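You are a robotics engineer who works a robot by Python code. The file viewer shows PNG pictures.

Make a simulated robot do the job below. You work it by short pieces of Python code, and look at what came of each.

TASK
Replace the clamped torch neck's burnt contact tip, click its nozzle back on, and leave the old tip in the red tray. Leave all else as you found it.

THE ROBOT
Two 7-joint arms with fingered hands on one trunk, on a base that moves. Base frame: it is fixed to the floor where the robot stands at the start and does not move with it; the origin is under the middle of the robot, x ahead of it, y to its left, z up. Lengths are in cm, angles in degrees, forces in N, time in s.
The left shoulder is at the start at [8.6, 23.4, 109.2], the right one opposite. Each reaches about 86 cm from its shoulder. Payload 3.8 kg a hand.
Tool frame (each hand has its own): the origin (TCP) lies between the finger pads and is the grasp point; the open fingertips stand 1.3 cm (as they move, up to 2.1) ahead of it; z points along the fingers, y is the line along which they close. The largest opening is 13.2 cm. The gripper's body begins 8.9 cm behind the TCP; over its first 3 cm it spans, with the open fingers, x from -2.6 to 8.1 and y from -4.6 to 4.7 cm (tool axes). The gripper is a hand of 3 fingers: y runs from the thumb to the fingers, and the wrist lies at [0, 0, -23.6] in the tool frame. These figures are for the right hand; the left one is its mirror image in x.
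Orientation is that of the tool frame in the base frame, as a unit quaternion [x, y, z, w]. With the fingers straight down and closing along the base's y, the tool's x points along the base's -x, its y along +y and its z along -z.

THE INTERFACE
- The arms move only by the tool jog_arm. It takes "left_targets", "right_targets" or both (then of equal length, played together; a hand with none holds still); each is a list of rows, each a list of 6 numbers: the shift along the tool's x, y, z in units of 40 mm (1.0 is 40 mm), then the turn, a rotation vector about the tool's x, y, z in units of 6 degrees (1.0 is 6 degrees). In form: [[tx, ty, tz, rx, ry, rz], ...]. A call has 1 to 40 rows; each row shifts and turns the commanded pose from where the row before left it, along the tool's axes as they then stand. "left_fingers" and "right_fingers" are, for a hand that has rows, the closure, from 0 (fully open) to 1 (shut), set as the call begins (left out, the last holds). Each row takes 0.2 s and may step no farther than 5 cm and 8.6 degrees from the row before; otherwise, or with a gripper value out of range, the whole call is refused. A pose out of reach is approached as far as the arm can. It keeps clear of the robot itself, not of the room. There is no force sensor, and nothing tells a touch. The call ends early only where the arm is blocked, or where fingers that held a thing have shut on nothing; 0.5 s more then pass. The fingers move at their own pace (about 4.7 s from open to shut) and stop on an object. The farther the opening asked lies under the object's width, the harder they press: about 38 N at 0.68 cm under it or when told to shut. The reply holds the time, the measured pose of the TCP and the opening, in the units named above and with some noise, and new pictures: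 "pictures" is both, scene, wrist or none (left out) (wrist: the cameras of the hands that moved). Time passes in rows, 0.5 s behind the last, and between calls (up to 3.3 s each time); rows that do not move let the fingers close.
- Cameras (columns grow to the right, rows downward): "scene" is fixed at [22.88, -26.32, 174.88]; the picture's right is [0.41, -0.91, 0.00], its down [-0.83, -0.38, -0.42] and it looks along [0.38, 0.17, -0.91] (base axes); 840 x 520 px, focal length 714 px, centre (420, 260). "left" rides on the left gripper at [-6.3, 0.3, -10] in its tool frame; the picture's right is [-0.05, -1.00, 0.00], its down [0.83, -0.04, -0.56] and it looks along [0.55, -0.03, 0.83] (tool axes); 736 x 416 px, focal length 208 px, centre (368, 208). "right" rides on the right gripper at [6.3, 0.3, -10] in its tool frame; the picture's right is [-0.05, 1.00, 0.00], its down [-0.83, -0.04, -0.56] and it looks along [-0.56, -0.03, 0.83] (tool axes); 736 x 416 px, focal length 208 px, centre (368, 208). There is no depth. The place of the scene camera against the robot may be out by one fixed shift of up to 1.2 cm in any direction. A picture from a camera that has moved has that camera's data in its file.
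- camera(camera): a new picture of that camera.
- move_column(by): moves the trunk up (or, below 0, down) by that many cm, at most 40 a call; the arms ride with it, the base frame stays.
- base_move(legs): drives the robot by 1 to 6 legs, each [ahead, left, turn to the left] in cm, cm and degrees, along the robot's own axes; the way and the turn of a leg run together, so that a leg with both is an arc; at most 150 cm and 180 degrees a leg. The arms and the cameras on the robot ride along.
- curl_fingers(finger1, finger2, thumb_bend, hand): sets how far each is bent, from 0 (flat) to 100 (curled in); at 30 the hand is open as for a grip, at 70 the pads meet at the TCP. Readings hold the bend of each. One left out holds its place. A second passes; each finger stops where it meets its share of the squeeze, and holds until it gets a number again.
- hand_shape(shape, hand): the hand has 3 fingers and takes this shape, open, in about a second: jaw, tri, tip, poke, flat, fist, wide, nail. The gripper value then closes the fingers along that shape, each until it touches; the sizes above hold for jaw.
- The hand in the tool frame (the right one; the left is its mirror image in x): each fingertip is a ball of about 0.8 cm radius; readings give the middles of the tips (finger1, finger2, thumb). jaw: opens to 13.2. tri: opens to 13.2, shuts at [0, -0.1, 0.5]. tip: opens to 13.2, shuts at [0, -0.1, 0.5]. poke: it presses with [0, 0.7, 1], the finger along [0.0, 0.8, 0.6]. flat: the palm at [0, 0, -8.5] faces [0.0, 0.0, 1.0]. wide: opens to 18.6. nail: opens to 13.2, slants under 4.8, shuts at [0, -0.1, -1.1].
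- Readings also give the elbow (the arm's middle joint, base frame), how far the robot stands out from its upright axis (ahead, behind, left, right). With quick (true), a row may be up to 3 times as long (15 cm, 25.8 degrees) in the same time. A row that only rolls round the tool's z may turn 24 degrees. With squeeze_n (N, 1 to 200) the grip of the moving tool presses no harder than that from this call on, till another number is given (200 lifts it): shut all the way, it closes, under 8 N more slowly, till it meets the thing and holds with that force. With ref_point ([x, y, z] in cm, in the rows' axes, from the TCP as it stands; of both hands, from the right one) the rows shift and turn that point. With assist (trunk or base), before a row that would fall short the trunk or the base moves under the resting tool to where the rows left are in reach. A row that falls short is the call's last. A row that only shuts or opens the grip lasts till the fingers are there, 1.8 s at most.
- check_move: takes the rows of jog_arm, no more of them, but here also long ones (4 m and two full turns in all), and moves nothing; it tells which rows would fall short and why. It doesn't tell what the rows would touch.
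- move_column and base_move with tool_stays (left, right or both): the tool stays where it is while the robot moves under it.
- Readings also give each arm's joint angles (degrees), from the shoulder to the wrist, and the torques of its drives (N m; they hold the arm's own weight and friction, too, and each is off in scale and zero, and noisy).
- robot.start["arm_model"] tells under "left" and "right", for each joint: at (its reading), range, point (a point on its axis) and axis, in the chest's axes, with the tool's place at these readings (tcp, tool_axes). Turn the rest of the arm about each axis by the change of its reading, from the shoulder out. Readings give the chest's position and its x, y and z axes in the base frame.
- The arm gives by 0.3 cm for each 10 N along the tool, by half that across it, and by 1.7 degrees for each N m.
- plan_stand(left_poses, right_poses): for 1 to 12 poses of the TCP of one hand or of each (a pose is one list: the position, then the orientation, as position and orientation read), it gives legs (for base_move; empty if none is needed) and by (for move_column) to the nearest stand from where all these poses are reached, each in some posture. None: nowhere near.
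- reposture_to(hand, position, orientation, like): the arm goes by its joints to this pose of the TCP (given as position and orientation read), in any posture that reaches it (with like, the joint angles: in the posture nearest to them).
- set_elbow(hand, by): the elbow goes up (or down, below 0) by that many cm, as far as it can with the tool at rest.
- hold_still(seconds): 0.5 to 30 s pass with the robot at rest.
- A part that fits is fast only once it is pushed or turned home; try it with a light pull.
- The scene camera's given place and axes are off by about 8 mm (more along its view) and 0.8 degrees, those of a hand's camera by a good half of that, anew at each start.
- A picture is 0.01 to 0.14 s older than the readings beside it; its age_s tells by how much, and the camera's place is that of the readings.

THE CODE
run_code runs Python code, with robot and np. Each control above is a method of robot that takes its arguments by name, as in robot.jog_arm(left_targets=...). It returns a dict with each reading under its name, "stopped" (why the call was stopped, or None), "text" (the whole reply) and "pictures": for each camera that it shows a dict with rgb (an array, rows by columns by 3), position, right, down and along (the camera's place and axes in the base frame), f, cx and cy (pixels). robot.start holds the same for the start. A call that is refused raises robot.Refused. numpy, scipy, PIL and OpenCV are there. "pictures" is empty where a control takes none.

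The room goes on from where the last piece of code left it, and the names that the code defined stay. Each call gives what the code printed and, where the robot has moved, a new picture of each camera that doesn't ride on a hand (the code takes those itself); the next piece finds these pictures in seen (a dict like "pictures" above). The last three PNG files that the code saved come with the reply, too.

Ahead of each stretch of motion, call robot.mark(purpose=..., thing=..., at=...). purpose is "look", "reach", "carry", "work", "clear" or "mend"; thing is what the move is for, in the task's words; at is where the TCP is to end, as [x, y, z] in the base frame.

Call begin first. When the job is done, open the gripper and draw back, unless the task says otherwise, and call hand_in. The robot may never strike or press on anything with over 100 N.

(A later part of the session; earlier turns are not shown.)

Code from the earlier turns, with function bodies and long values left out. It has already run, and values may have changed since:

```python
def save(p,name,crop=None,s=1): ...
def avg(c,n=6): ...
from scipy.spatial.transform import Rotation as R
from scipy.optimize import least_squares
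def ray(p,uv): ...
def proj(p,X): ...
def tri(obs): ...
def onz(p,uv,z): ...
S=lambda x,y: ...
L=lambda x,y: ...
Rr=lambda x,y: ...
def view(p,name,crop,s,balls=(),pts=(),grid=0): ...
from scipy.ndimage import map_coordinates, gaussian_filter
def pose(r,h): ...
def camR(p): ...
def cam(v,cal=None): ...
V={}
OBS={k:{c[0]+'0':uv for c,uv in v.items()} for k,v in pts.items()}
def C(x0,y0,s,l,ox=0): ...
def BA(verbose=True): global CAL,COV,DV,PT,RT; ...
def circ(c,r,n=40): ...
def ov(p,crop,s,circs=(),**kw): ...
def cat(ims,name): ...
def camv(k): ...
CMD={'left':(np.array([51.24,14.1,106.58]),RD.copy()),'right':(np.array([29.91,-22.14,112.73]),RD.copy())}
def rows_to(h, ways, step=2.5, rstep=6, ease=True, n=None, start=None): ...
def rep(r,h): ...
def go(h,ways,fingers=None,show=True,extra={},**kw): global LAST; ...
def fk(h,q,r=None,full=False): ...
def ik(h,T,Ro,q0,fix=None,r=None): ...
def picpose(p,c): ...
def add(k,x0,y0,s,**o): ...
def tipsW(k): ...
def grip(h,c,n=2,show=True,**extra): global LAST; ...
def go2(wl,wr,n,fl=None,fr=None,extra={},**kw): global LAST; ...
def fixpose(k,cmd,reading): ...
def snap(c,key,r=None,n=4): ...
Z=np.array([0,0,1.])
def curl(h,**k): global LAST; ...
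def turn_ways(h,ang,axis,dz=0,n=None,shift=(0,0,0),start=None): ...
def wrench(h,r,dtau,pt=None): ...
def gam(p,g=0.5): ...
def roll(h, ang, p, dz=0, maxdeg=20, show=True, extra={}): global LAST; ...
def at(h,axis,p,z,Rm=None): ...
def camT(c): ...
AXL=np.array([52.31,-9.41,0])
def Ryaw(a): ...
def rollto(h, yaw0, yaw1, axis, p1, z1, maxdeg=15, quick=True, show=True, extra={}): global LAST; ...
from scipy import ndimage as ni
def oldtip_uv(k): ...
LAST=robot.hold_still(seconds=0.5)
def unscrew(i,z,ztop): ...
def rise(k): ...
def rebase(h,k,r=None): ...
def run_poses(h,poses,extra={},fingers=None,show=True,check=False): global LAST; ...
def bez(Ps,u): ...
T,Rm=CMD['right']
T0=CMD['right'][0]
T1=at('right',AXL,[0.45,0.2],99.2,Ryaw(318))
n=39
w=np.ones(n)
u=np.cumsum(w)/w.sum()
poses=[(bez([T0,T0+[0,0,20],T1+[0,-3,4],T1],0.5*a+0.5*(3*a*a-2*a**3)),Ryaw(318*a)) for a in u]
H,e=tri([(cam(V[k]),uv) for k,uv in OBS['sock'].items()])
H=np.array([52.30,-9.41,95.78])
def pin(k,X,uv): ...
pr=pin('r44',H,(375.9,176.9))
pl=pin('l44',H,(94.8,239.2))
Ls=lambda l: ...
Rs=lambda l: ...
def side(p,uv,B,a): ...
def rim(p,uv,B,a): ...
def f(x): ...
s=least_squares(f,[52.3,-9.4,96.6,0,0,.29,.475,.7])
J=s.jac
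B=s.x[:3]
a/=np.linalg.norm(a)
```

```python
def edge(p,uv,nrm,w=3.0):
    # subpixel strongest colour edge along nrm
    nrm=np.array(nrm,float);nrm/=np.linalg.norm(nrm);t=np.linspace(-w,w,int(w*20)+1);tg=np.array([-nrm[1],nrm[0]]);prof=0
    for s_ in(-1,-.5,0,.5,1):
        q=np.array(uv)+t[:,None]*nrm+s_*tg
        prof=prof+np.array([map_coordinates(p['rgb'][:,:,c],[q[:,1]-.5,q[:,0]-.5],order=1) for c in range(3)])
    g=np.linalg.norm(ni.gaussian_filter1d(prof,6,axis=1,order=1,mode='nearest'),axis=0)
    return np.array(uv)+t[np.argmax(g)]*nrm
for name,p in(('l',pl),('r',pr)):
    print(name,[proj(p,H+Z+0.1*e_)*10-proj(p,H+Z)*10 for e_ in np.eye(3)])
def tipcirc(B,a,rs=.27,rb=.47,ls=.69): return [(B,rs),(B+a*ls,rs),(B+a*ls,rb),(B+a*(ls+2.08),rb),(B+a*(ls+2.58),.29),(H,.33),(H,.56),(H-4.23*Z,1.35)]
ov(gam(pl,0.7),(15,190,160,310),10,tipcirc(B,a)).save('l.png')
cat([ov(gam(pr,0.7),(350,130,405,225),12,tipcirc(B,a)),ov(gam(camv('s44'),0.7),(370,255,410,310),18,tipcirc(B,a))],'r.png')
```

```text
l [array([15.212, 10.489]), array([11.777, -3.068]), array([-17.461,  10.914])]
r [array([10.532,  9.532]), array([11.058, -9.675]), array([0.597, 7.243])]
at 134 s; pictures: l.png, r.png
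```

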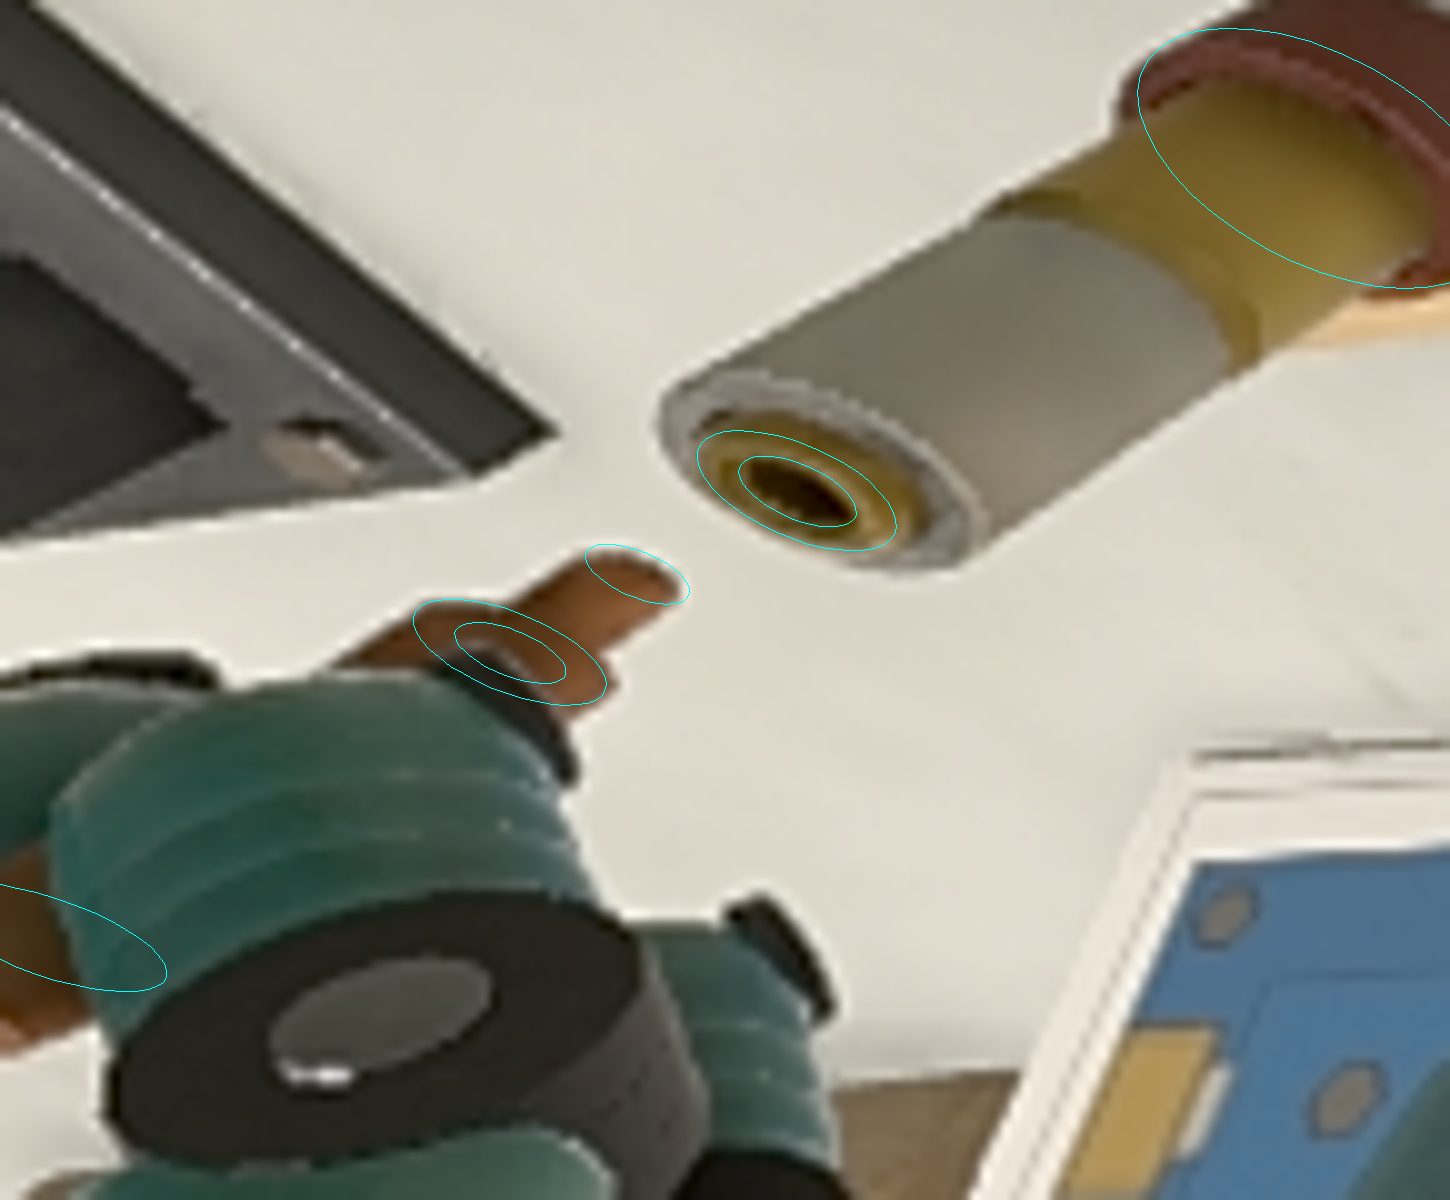

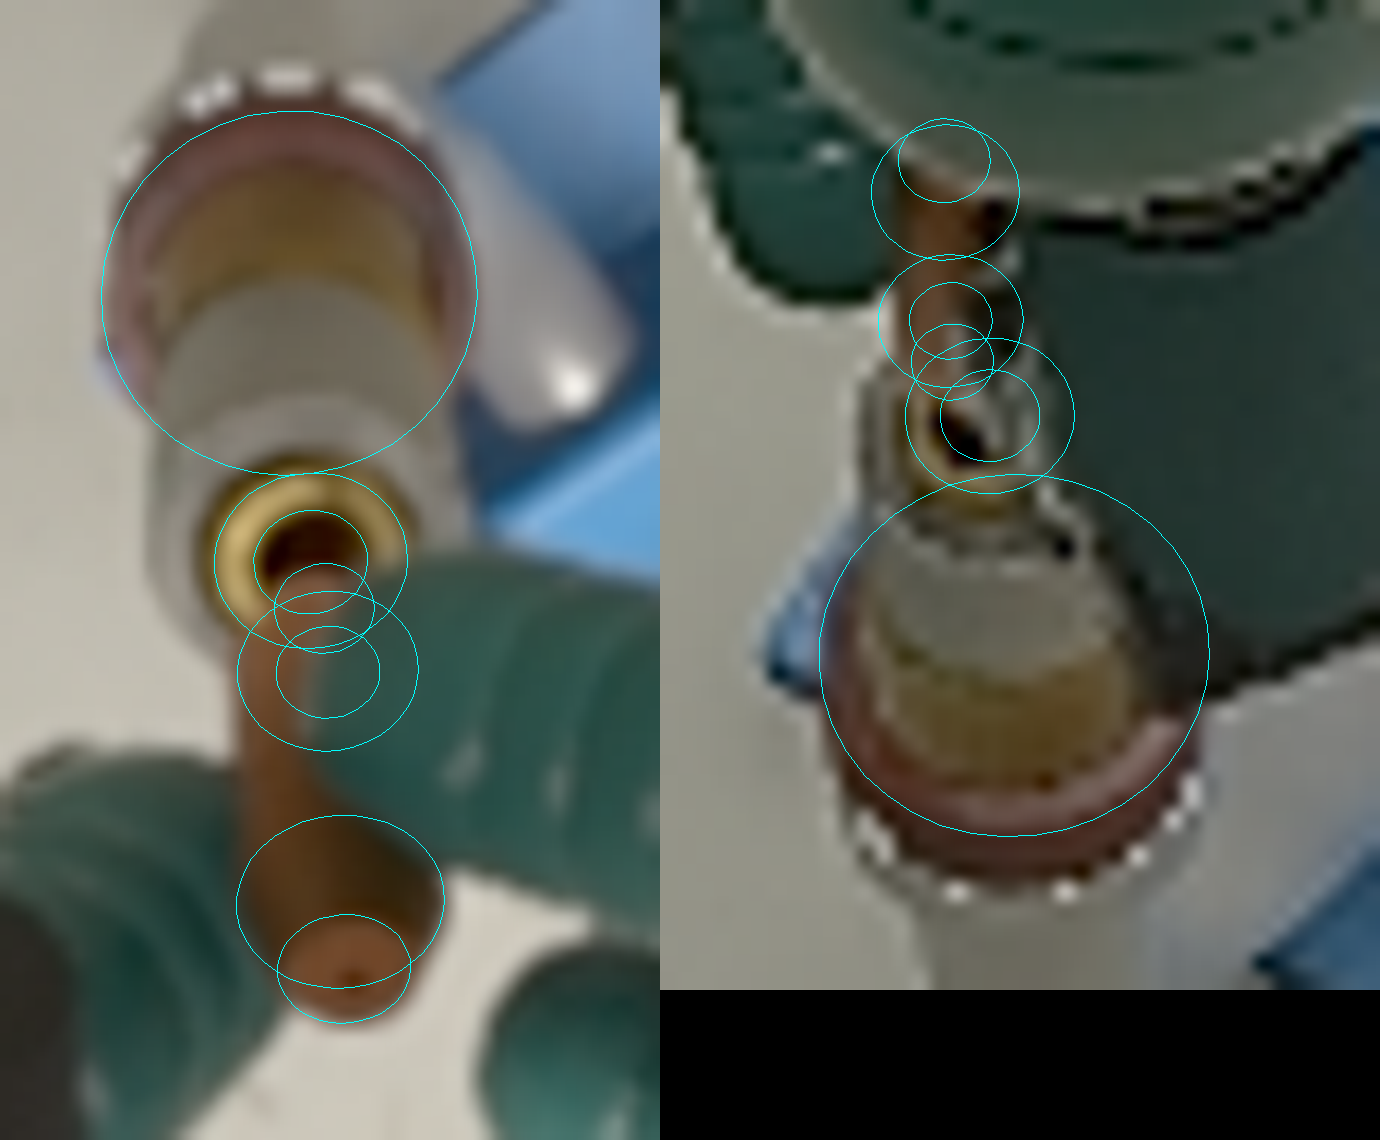

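```python
g=V['s41']['rgb'] if 's41' in V else None
ps=pin('s44',H,(388.05,278.7))
stemE=[edge(pl,uv,(0.55,0.83)) for uv in Ls([(465,600),(490,581),(515,564),(570,638),(590,624),(612,608)])]
bodyE=[edge(pl,uv,(0.55,0.83)) for uv in Ls([(310,646),(330,632),(355,615),(555,697),(540,708),(5,1037),(25,1025)])]
bodyR=[edge(pr,uv,(1,0)) for uv in Rs([(444,715),(445,740),(445,765),(622,900)])]
bodyS=[edge(ps,uv,(1,0),2) for uv in [(383.1,272.8),(383.1,273.5)]]
print(np.array(stemE),np.array(bodyE),np.array(bodyR),bodyS)
def f(x):
    B=x[:3];a=np.array([x[3],x[4],1]);a/=np.linalg.norm(a);rs,rb,ls,re,lb=x[5:10];r=[]
    r+=[side(pl,uv,B,a)-rs for uv in stemE]
    r+=[(rim(pl,uv,B,a)-re)*0.5 for uv in Ls([(580,553),(610,566),(629,585)])]
    r+=[side(pl,uv,B,a)-rb for uv in bodyE]
    r+=[(rim(pl,uv,B+a*ls,a)-rb+.02)*0.3 for uv in Ls([(400,602),(435,604),(563,670)])]
    r+=[side(pr,uv,B,a)-rb for uv in bodyR]+[(side(ps,uv,B,a)-rb)*0.4 for uv in bodyS]
    r+=[(rim(pr,uv,B+a*0.06,a)-rs)*0.5 for uv in Rs([(508,625)])]
    r+=list((proj(pr,B+a*(ls+lb))-Rs([(544,966)])[0])/15)+[(lb-2.58)*0.2,(B[2]+ls+lb-99.96)*0.15]
    return r
s=least_squares(f,[52.3,-9.4,96.6,0,0,.27,.475,.7,.22,2.58]);print(s.x,s.fun)
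J=s.jac;print(np.sqrt(np.diag(np.linalg.inv(J.T@J)))*0.015)
B=s.x[:3];a=np.r_[s.x[3:5],1];a/=np.linalg.norm(a);print('stem-hole',B-H,'tilt',np.degrees(a[:2]))
```

```text
s44 shift [ 0.075 -0.002  0.027]
[[ 66.334 249.75 ]
 [ 69.    248.1  ]
 [ 71.5   246.4  ]
 [ 77.221 254.133]
 [ 79.221 252.733]
 [ 81.421 251.133]] [[ 50.945 254.517]
 [ 52.945 253.117]
 [ 55.61  251.667]
 [ 75.61  259.867]
 [ 74.11  260.967]
 [ 20.666 293.95 ]
 [ 22.887 293.084]] [[369.  186.5]
 [369.2 189. ]
 [369.3 191.5]
 [387.4 205. ]] [array([383.1, 272.8]), array([383. , 273.5])]
[52.217 -9.37  96.666 -0.013  0.027  0.266  0.467  0.741  0.158  2.755] [-0.002  0.001  0.012 -0.001 -0.008 -0.018  0.005 -0.013  0.007 -0.005
  0.007  0.002  0.023  0.03  -0.035 -0.013 -0.001 -0.002  0.019  0.003
 -0.003 -0.002  0.007 -0.03  -0.02   0.031 -0.017 -0.014  0.035  0.03 ]
[0.008 0.02  0.032 0.005 0.008 0.006 0.005 0.039 0.039 0.036]
stem-hole [-0.083  0.04   0.886] tilt [-0.75   1.527]
at 134 s; pictures: none, as the robot has not moved
```

```python
T=CMD['right'][0]
r=go('right',[T+[0.07,-0.05,-0.72]],n=3)
snap('right','r45');snap('left','l45');snap('scene','s45')
tr318=np.array([17.1,5.3,5.5,-0.9,0.03,-0.02,-0.03])
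print(wrench('right',r,np.array(r['right_joint torques'])-tr318))
ov(gam(camv('l45'),0.7),(55,215,125,270),18).save('l.png')
cat([ov(gam(camv('r45'),0.7),(350,150,405,225),12),ov(gam(camv('s45'),0.7),(370,255,410,305),18)],'r.png')
```

```text
right t 134.9 stop None pos [52.53 -9.94 98.52] err [-0.051 -0.03   0.04 ] rot [-0.02 -0.36 -0.2 ] gap 0.49 bend [70.0, 65.0, 70.0] tips [[1.22, 0.89, 0.36], [-1.25, 1.7, 0.49], [-0.04, -0.78, 0.47]] 
   q [117.8, 53.0, -65.0, 91.1, -80.1, 102.5, -161.5] tau [17.5, 5.28, 5.37, -0.59, -0.07, -0.01, -0.03] chest [3.85, 0.0, 108.13]
r45 pic-cmd [-0.016 -0.006  0.087] read-cmd [-0.051 -0.03   0.04 ] rot [-0.05  -0.175 -0.237]
l45 pic-cmd [ 0.101  0.016 -0.053] read-cmd [ 0.08  0.14 -0.14] rot [ 0.287  0.24  -0.191]
[-0.327  0.171 -0.223 -0.006]
at 135 s; pictures: scene, l.png, r.png
```

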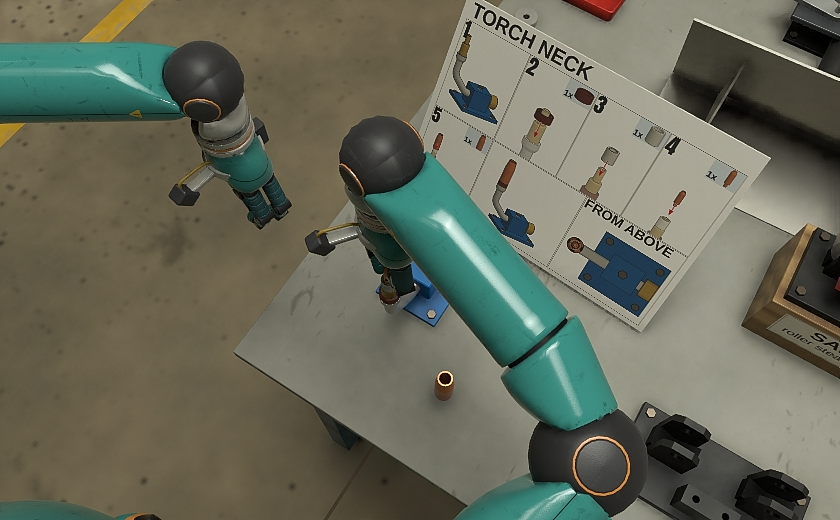

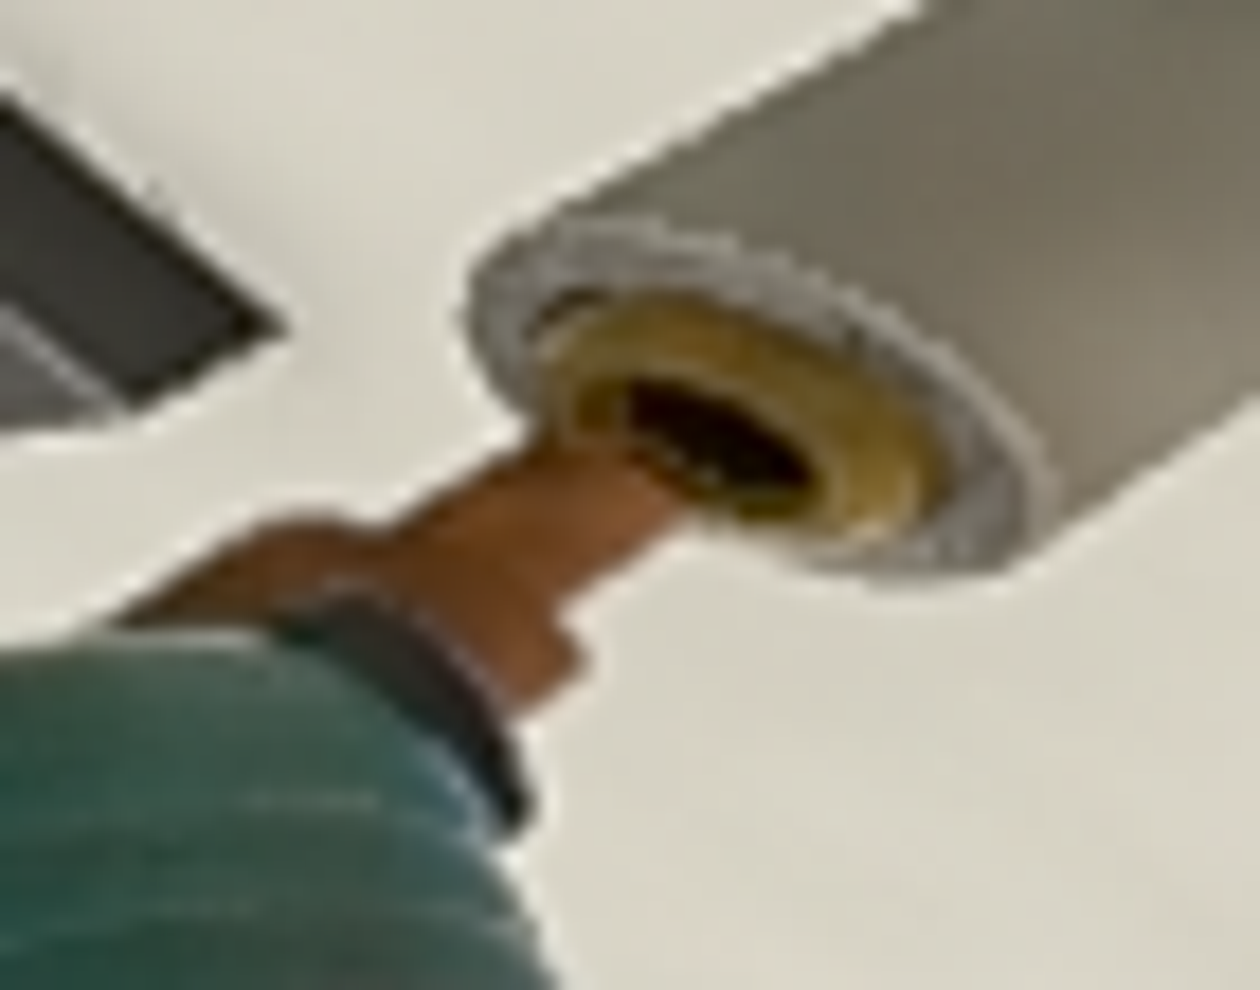

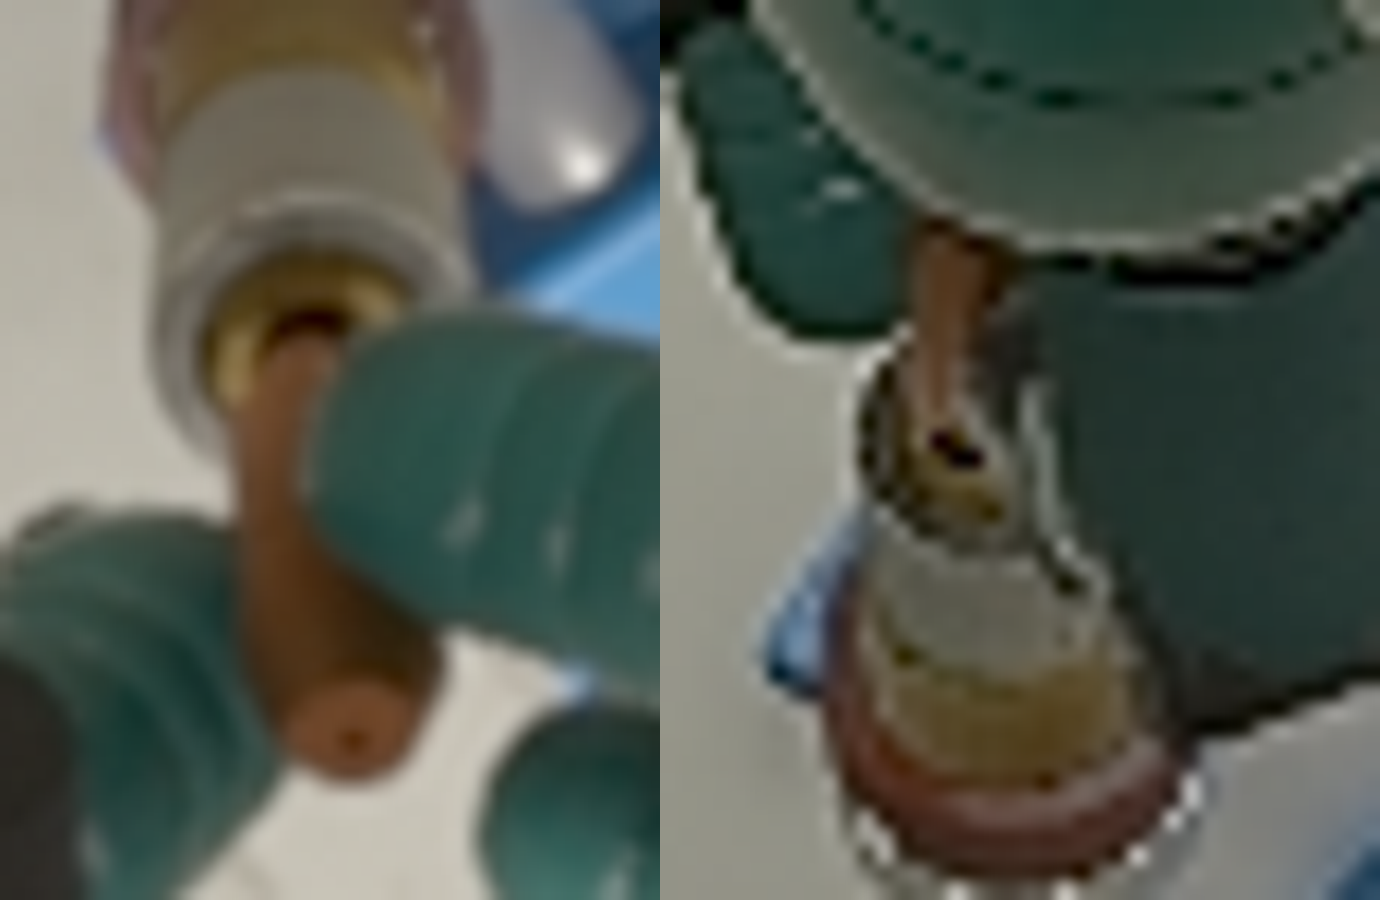

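```python
robot.mark(purpose='work',thing='new contact tip',at=[52.6,-9.9,97.4])
T=CMD['right'][0]
r=go('right',[T+[0.05,0.02,-0.15],T+[0.05,0.02,-0.68]],n=4,ease=False)
snap('right','r46');snap('left','l46');snap('scene','s46')
print(wrench('right',r,np.array(r['right_joint torques'])-tr318))
ov(gam(camv('l46'),0.7),(55,215,125,270),18).save('l.png')
cat([ov(gam(camv(k),0.7),(350,150,405,225),12) for k in('r45','r46')],'r.png')
```

```text
right t 135.9 stop None pos [52.54 -9.78 98.  ] err [-0.091  0.11   0.2  ] rot [-0.02 -0.36 -0.2 ] gap 0.5 bend [70.0, 65.0, 70.0] tips [[1.16, 0.82, 0.29], [-1.25, 1.7, 0.49], [-0.04, -0.78, 0.47]] 
   q [117.2, 52.9, -65.1, 91.3, -80.6, 102.0, -161.4] tau [15.73, 4.63, 5.01, -0.75, -0.57, -0.61, 0.0] chest [3.86, -0.13, 108.27]
r46 pic-cmd [-0.174 -0.078  0.24 ] read-cmd [-0.091  0.11   0.2  ] rot [-0.055 -0.199 -0.257]
l46 pic-cmd [-0.014  0.12  -0.054] read-cmd [ 0.11  0.12 -0.19] rot [ 0.21   0.264 -0.218]
[-3.284 -1.336  3.499  0.021]
at 136 s; pictures: scene, l.png, r.png
```

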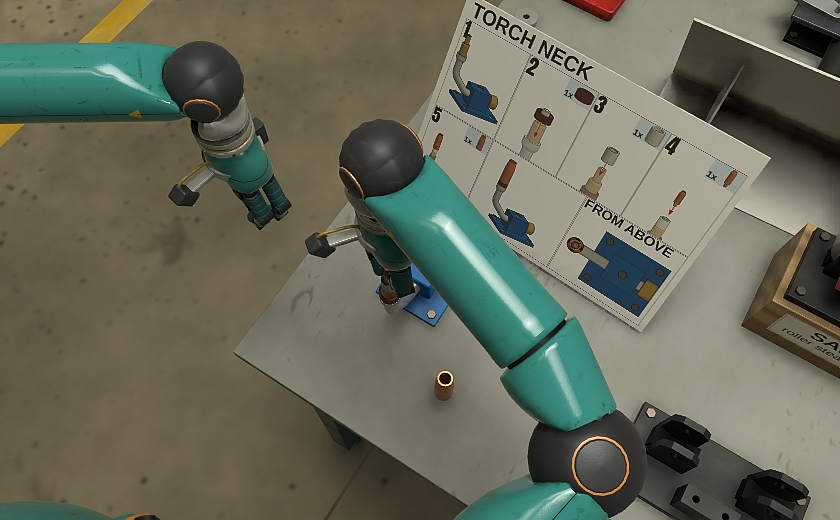

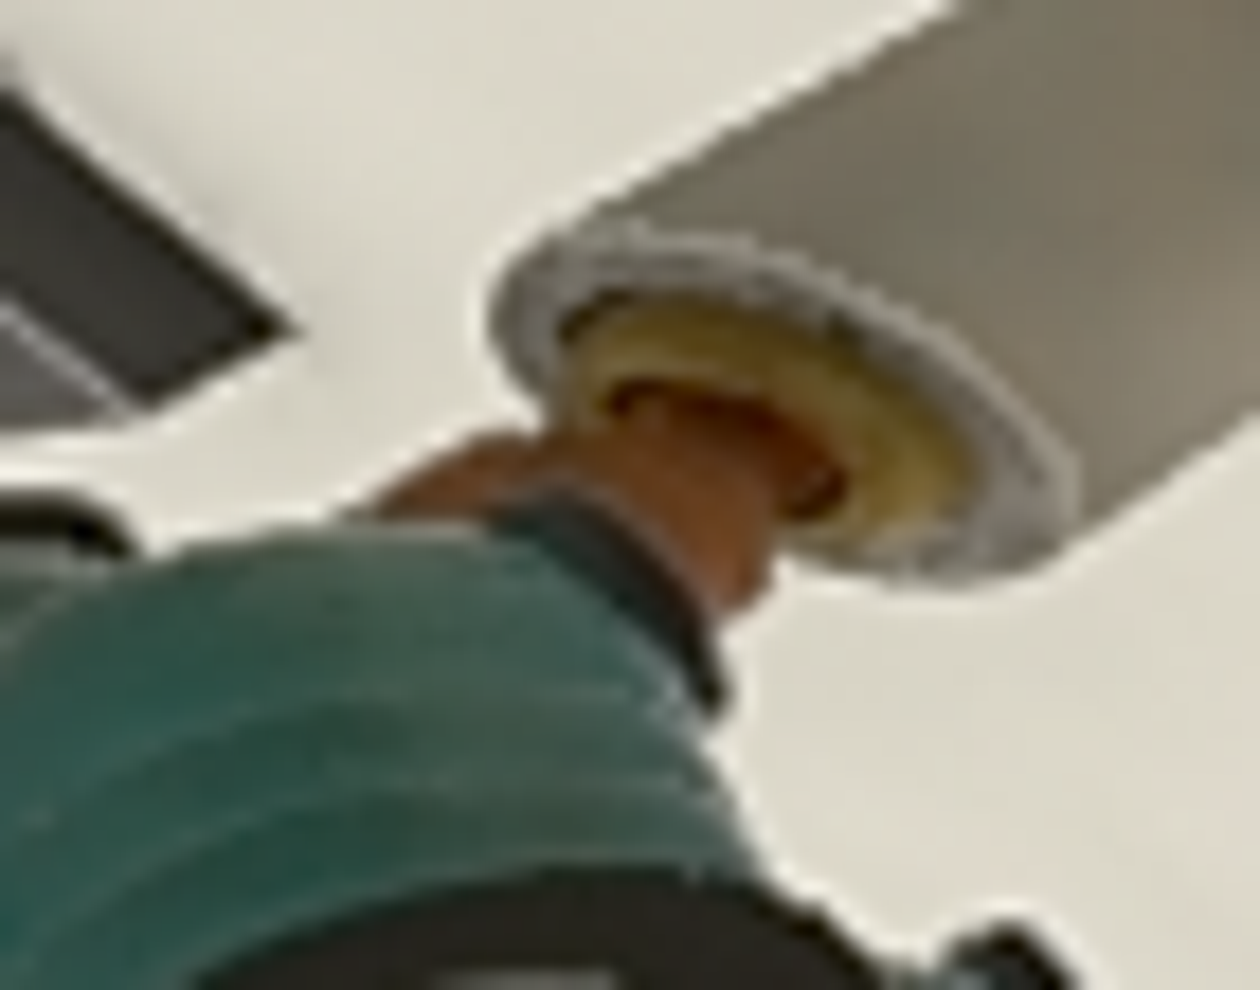

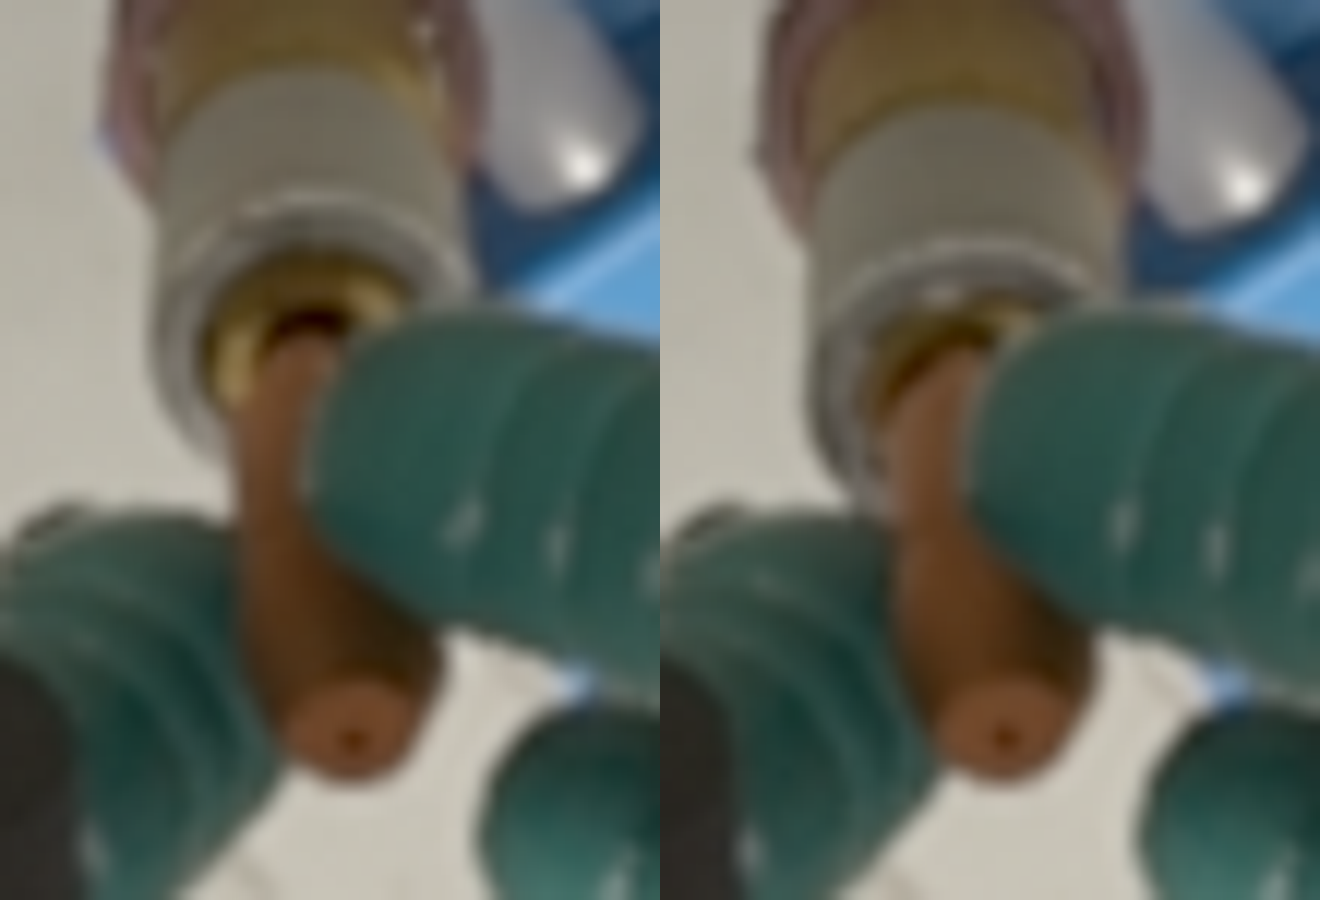

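```python
T,Rm=CMD['right'];p=np.array([0.42,0.2,0])
AXR=T+np.array([-0.1,-0.04,0])+Rm@p;print(AXR,T)
def rollto(h,yaw0,yaw1,axis,p1,z1,maxdeg=15,quick=True,show=True,extra={},k=2,check=False):
    T0,R0=CMD[h]
    n=max(2,int(np.ceil(abs(yaw1-yaw0)/maxdeg))+1);w=np.ones(n);w[0]=w[-1]=0.5;u=np.cumsum(w)/w.sum()
    d0=T0-at(h,axis,p1,T0[2],R0);poses=[]
    for a in u:
        Rn=Ryaw(yaw0+a*(yaw1-yaw0));poses.append((at(h,axis,p1,T0[2]+a*(z1-T0[2]),Rn)+d0*(1-min(1,a*k)),Rn))
    return run_poses(h,poses,extra=dict(extra,**(dict(quick=True) if quick else {})),show=show,check=check)
rollto('right',318,-10,AXR,p,T[2]-0.09,maxdeg=8.45,quick=False,k=15,check=True)
r=rollto('right',318,-10,AXR,p,T[2]-0.09,maxdeg=8.45,quick=False,k=15)
snap('right','r47');snap('left','l47');snap('scene','s47')
trm10=np.array([17.3,4.1,5.4,-1.6,0,0,-0.04])
print(wrench('right',r,np.array(r['right_joint torques'])-trm10))
ov(gam(camv('l47'),0.7),(35,215,125,280),14).save('l.png')
cat([ov(gam(camv(k),0.7),(350,150,405,225),9) for k in('r46','r47')]+[ov(gam(camv('s47'),0.7),(370,255,410,305),13)],'r.png')
```

```text
[52.352 -9.5   97.8  ] [52.631 -9.89  97.8  ]
every row is in reach
right fingertips at the last pose, as now bent (base frame): [[51.6, -8.7, 97.4], [54.1, -8.2, 97.2], [52.5, -10.5, 97.3]]
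right t 144.3 stop None pos [52.67 -9.69 97.81] err [-0.061  0.08   0.1  ] rot [-0.01 -0.11 -0.55] gap 0.5 bend [70.0, 65.0, 70.0] tips [[1.19, 0.85, 0.29], [-1.25, 1.7, 0.49], [0.05, -0.75, 0.38]] 
   q [134.1, 55.7, -91.2, 91.2, -67.4, 86.5, 162.3] tau [14.7, 2.65, 4.12, -0.87, 0.26, -0.19, -0.01] chest [3.91, -0.1, 108.3]
r47 pic-cmd [-0.071 -0.087  0.133] read-cmd [-0.061  0.08   0.1  ] rot [-0.064 -0.199 -0.391]
l47 pic-cmd [ 0.025  0.097 -0.112] read-cmd [ 0.16  0.15 -0.23] rot [ 0.134  0.27  -0.21 ]
[ 0.543 -1.251  5.664  0.031]
at 144 s; pictures: scene, l.png, r.png
```

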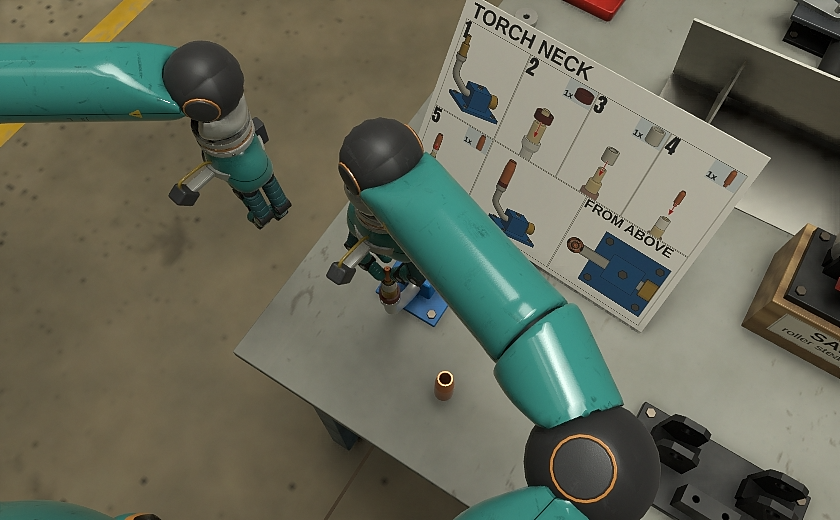

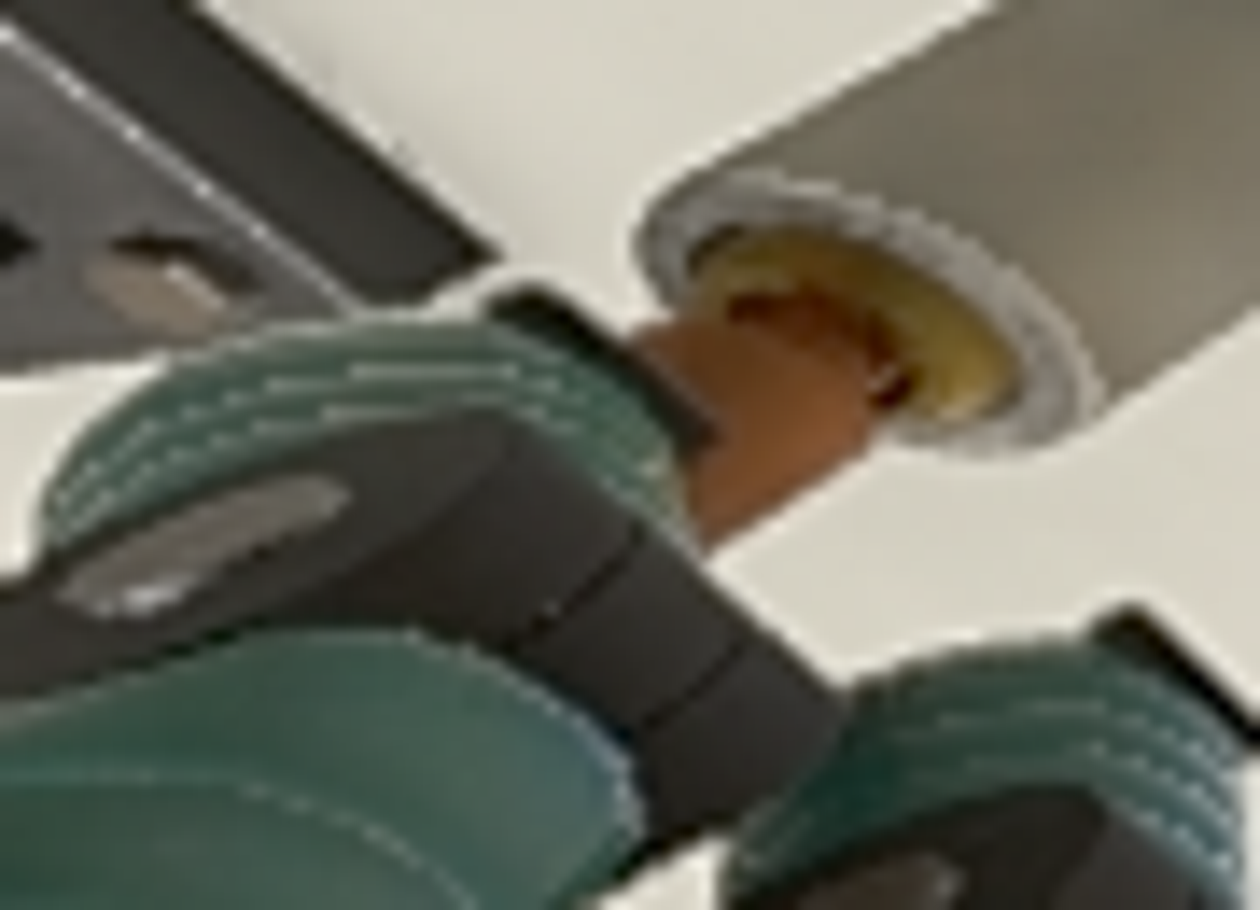

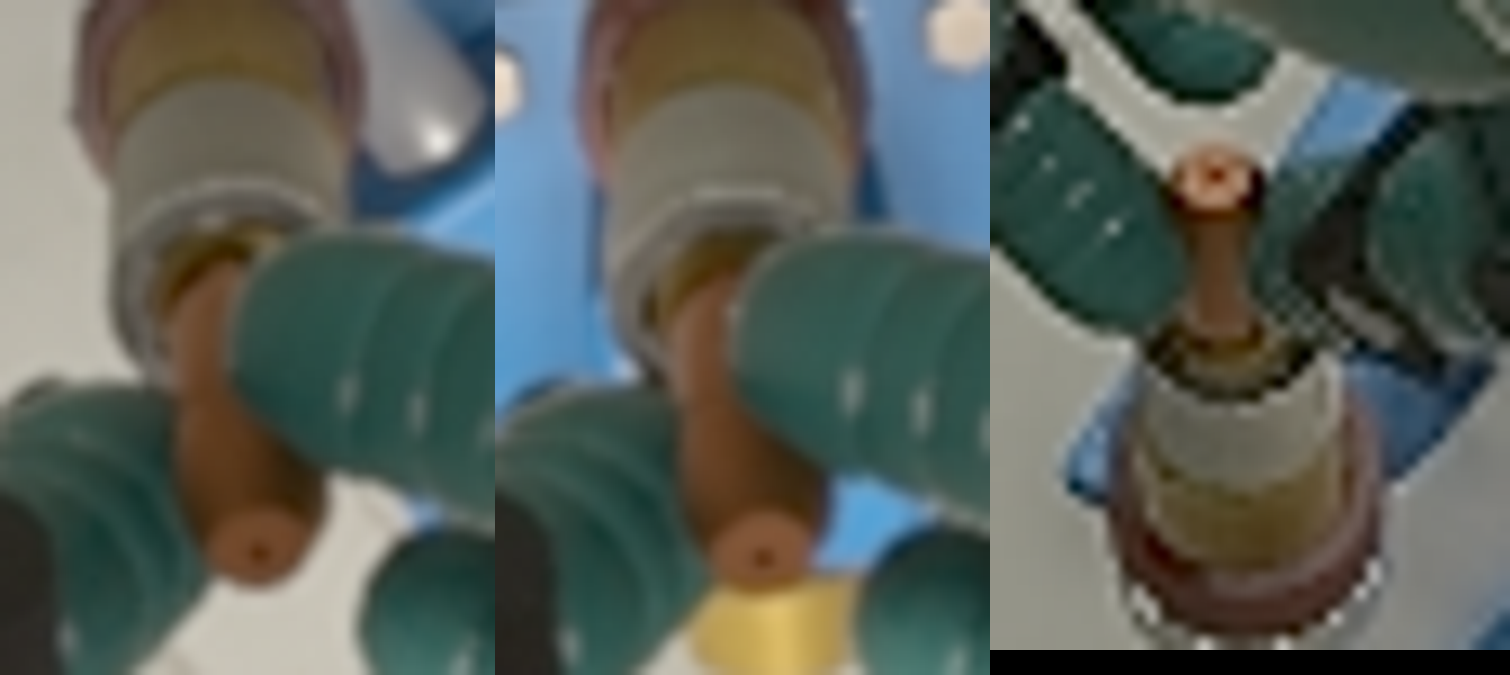

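```python
T=CMD['right'][0]
r=go('right',[T+[0,0,0.33]],n=2)
snap('right','r48');snap('left','l48');snap('scene','s48')
print(wrench('right',r,np.array(r['right_joint torques'])-trm10))
cat([ov(gam(camv(k),0.7),(65,220,120,265),13) for k in('l47','l48')],'l.png')
```

```text
right t 144.9 stop None pos [52.66 -9.72 97.85] err [-0.071  0.05  -0.19 ] rot [-0.12 -0.1  -0.33] gap 0.47 bend [70.0, 65.0, 70.0] tips [[1.19, 0.87, 0.37], [-1.25, 1.7, 0.49], [0.05, -0.75, 0.38]] 
   q [134.1, 55.7, -91.2, 91.2, -67.4, 86.6, 162.1] tau [19.06, 4.01, 5.69, -2.89, -0.03, 0.41, -0.09] chest [3.82, 0.02, 108.23]
r48 pic-cmd [-0.075 -0.119 -0.152] read-cmd [-0.071  0.05  -0.19 ] rot [-0.087 -0.146 -0.193]
l48 pic-cmd [ 0.042  0.109 -0.124] read-cmd [ 0.09  0.11 -0.16] rot [ 0.139  0.288 -0.206]
[ 0.624  1.532 -3.619 -0.043]
at 145 s; pictures: scene, l.png
```

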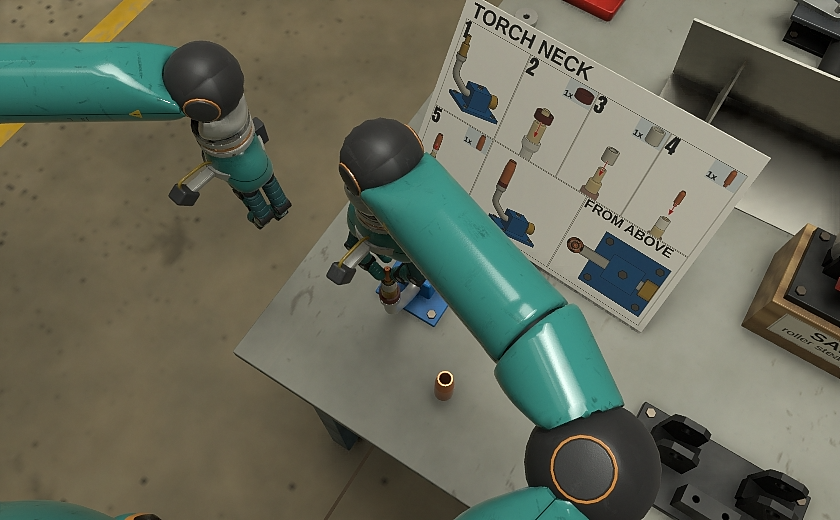

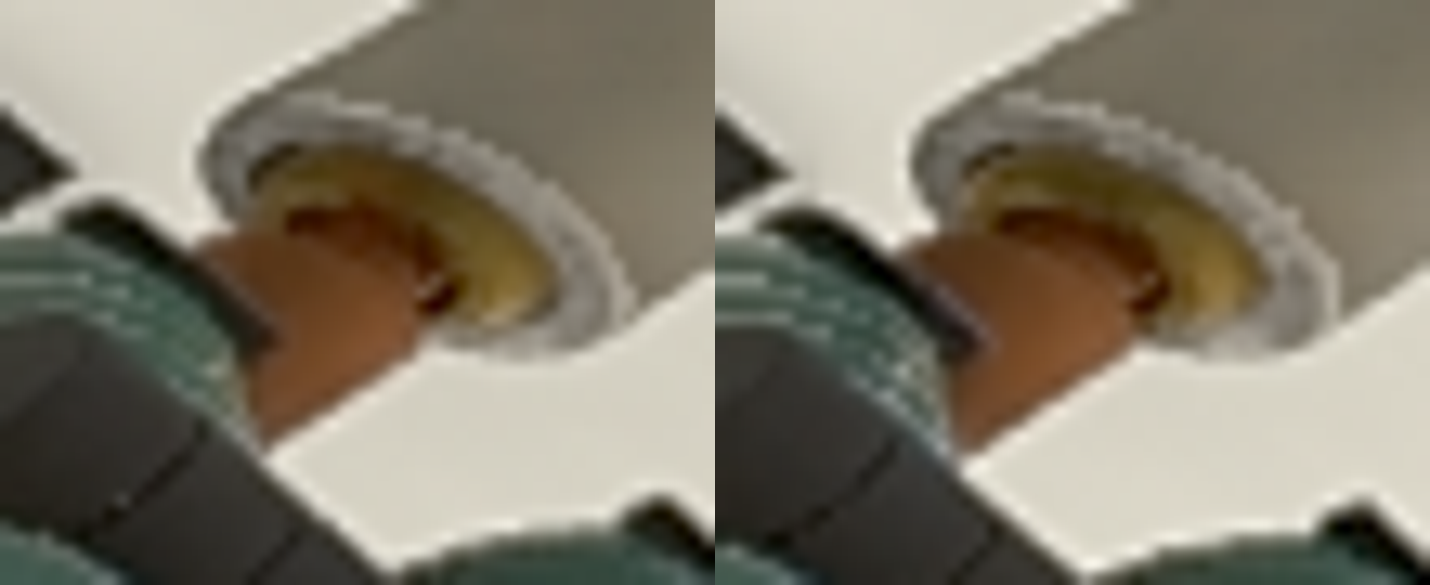

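```python
def newtip_uv(k):
    a=V[k]['rgb'][195:225,362:392];red=a[:,:,0]-a[:,:,2]
    m=ni.binary_erosion(ni.gaussian_filter(red,1.5)>0.55*ni.gaussian_filter(red,1.5).max(),iterations=2)
    l=ni.gaussian_laplace(a[:,:,0],1.0)*m;j,i=np.unravel_index(np.argmax(l),l.shape)
    w=np.clip(l[j-1:j+2,i-1:i+2]-0.3*l[j,i],0,None);c=ni.center_of_mass(w)
    return np.array([362+i-1+c[1]+.5,195+j-1+c[0]+.5])
print([newtip_uv(k) for k in('r41','r42','r44','r47')])
r=curl('right',finger1=65,thumb_bend=65)
snap('right','r49');snap('left','l49');snap('scene','s49')
print(wrench('right',r,np.array(r['right_joint torques'])-trm10))
ztop=98.68
p=onz(camT('right'),newtip_uv('r49'),V['r49']['pose'][0][2]-ztop);T,Rm=CMD['right'];print(p,T+Rm@p)
```

```text
[array([375.477, 209.214]), array([378.164, 211.976]), array([382.329, 212.396]), array([378.439, 220.985])]
right t 146.0 stop None pos [52.7  -9.69 98.04] err [-0.031  0.08   0.   ] rot [-0.14 -0.33 -0.1 ] gap 2.15 bend [65.0, 65.0, 65.0] tips [[1.22, 1.69, 0.49], [-1.25, 1.7, 0.49], [0.07, -1.82, 0.48]] 
   q [134.2, 55.7, -91.1, 91.2, -67.4, 86.8, 161.9] tau [16.88, 3.17, 5.25, -2.33, -0.02, 0.03, -0.04] chest [3.8, 0.01, 108.24]
r49 pic-cmd [-0.088  0.005  0.064] read-cmd [-0.031  0.08   0.   ] rot [-0.117 -0.29  -0.103]
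l49 pic-cmd [ 0.026  0.089 -0.102] read-cmd [ 0.08  0.1  -0.14] rot [ 0.139  0.267 -0.205]
[-0.091  0.067  0.66   0.003]
[-0.436  0.038 -0.621] [53.167 -9.808 98.661]
at 146 s; pictures: scene
```

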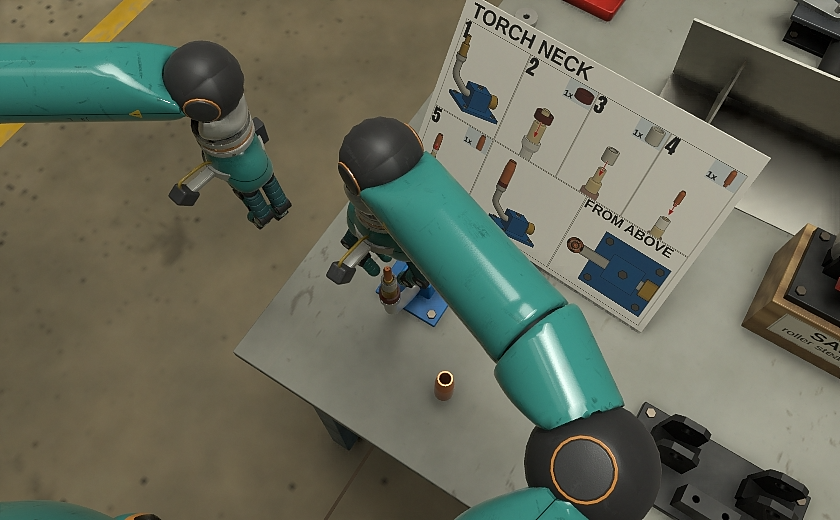

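```python
def newtip_uv(k):
    a=V[k]['rgb'][:,:,0];best=None
    us,vs=np.meshgrid(np.arange(369,385,.2),np.arange(202,218,.2))
    smp=lambda u,v:map_coordinates(a,[v-.5,u-.5],order=3)
    ring=np.array([smp(us+2.2*np.cos(t),vs+2.2*np.sin(t)) for t in np.arange(8)*np.pi/4])
    sc=ring.mean(0)-ring.std(0)*1.0-smp(us,vs);j=np.unravel_index(np.argmax(sc),sc.shape)
    return np.array([us[j],vs[j]])
print([newtip_uv(k) for k in('r41','r42','r44','r47','r49')])
p=onz(camT('right'),newtip_uv('r49'),V['r49']['pose'][0][2]-ztop);T,Rm=CMD['right'];print(p,T+Rm@p)
cat([ov(gam(camv('r49'),0.7),(340,140,415,230),9,pts=[newtip_uv('r49')]),ov(gam(camv('l49'),0.7),(45,215,120,280),11)],'r.png')
```

```text
[array([375.6, 209.2]), array([378.2, 211.8]), array([379.6, 211.6]), array([379.8, 212.2]), array([380. , 209.4])]
[ 0.44   0.285 -0.621] [52.347 -9.413 98.661]
at 146 s; pictures: r.png
```

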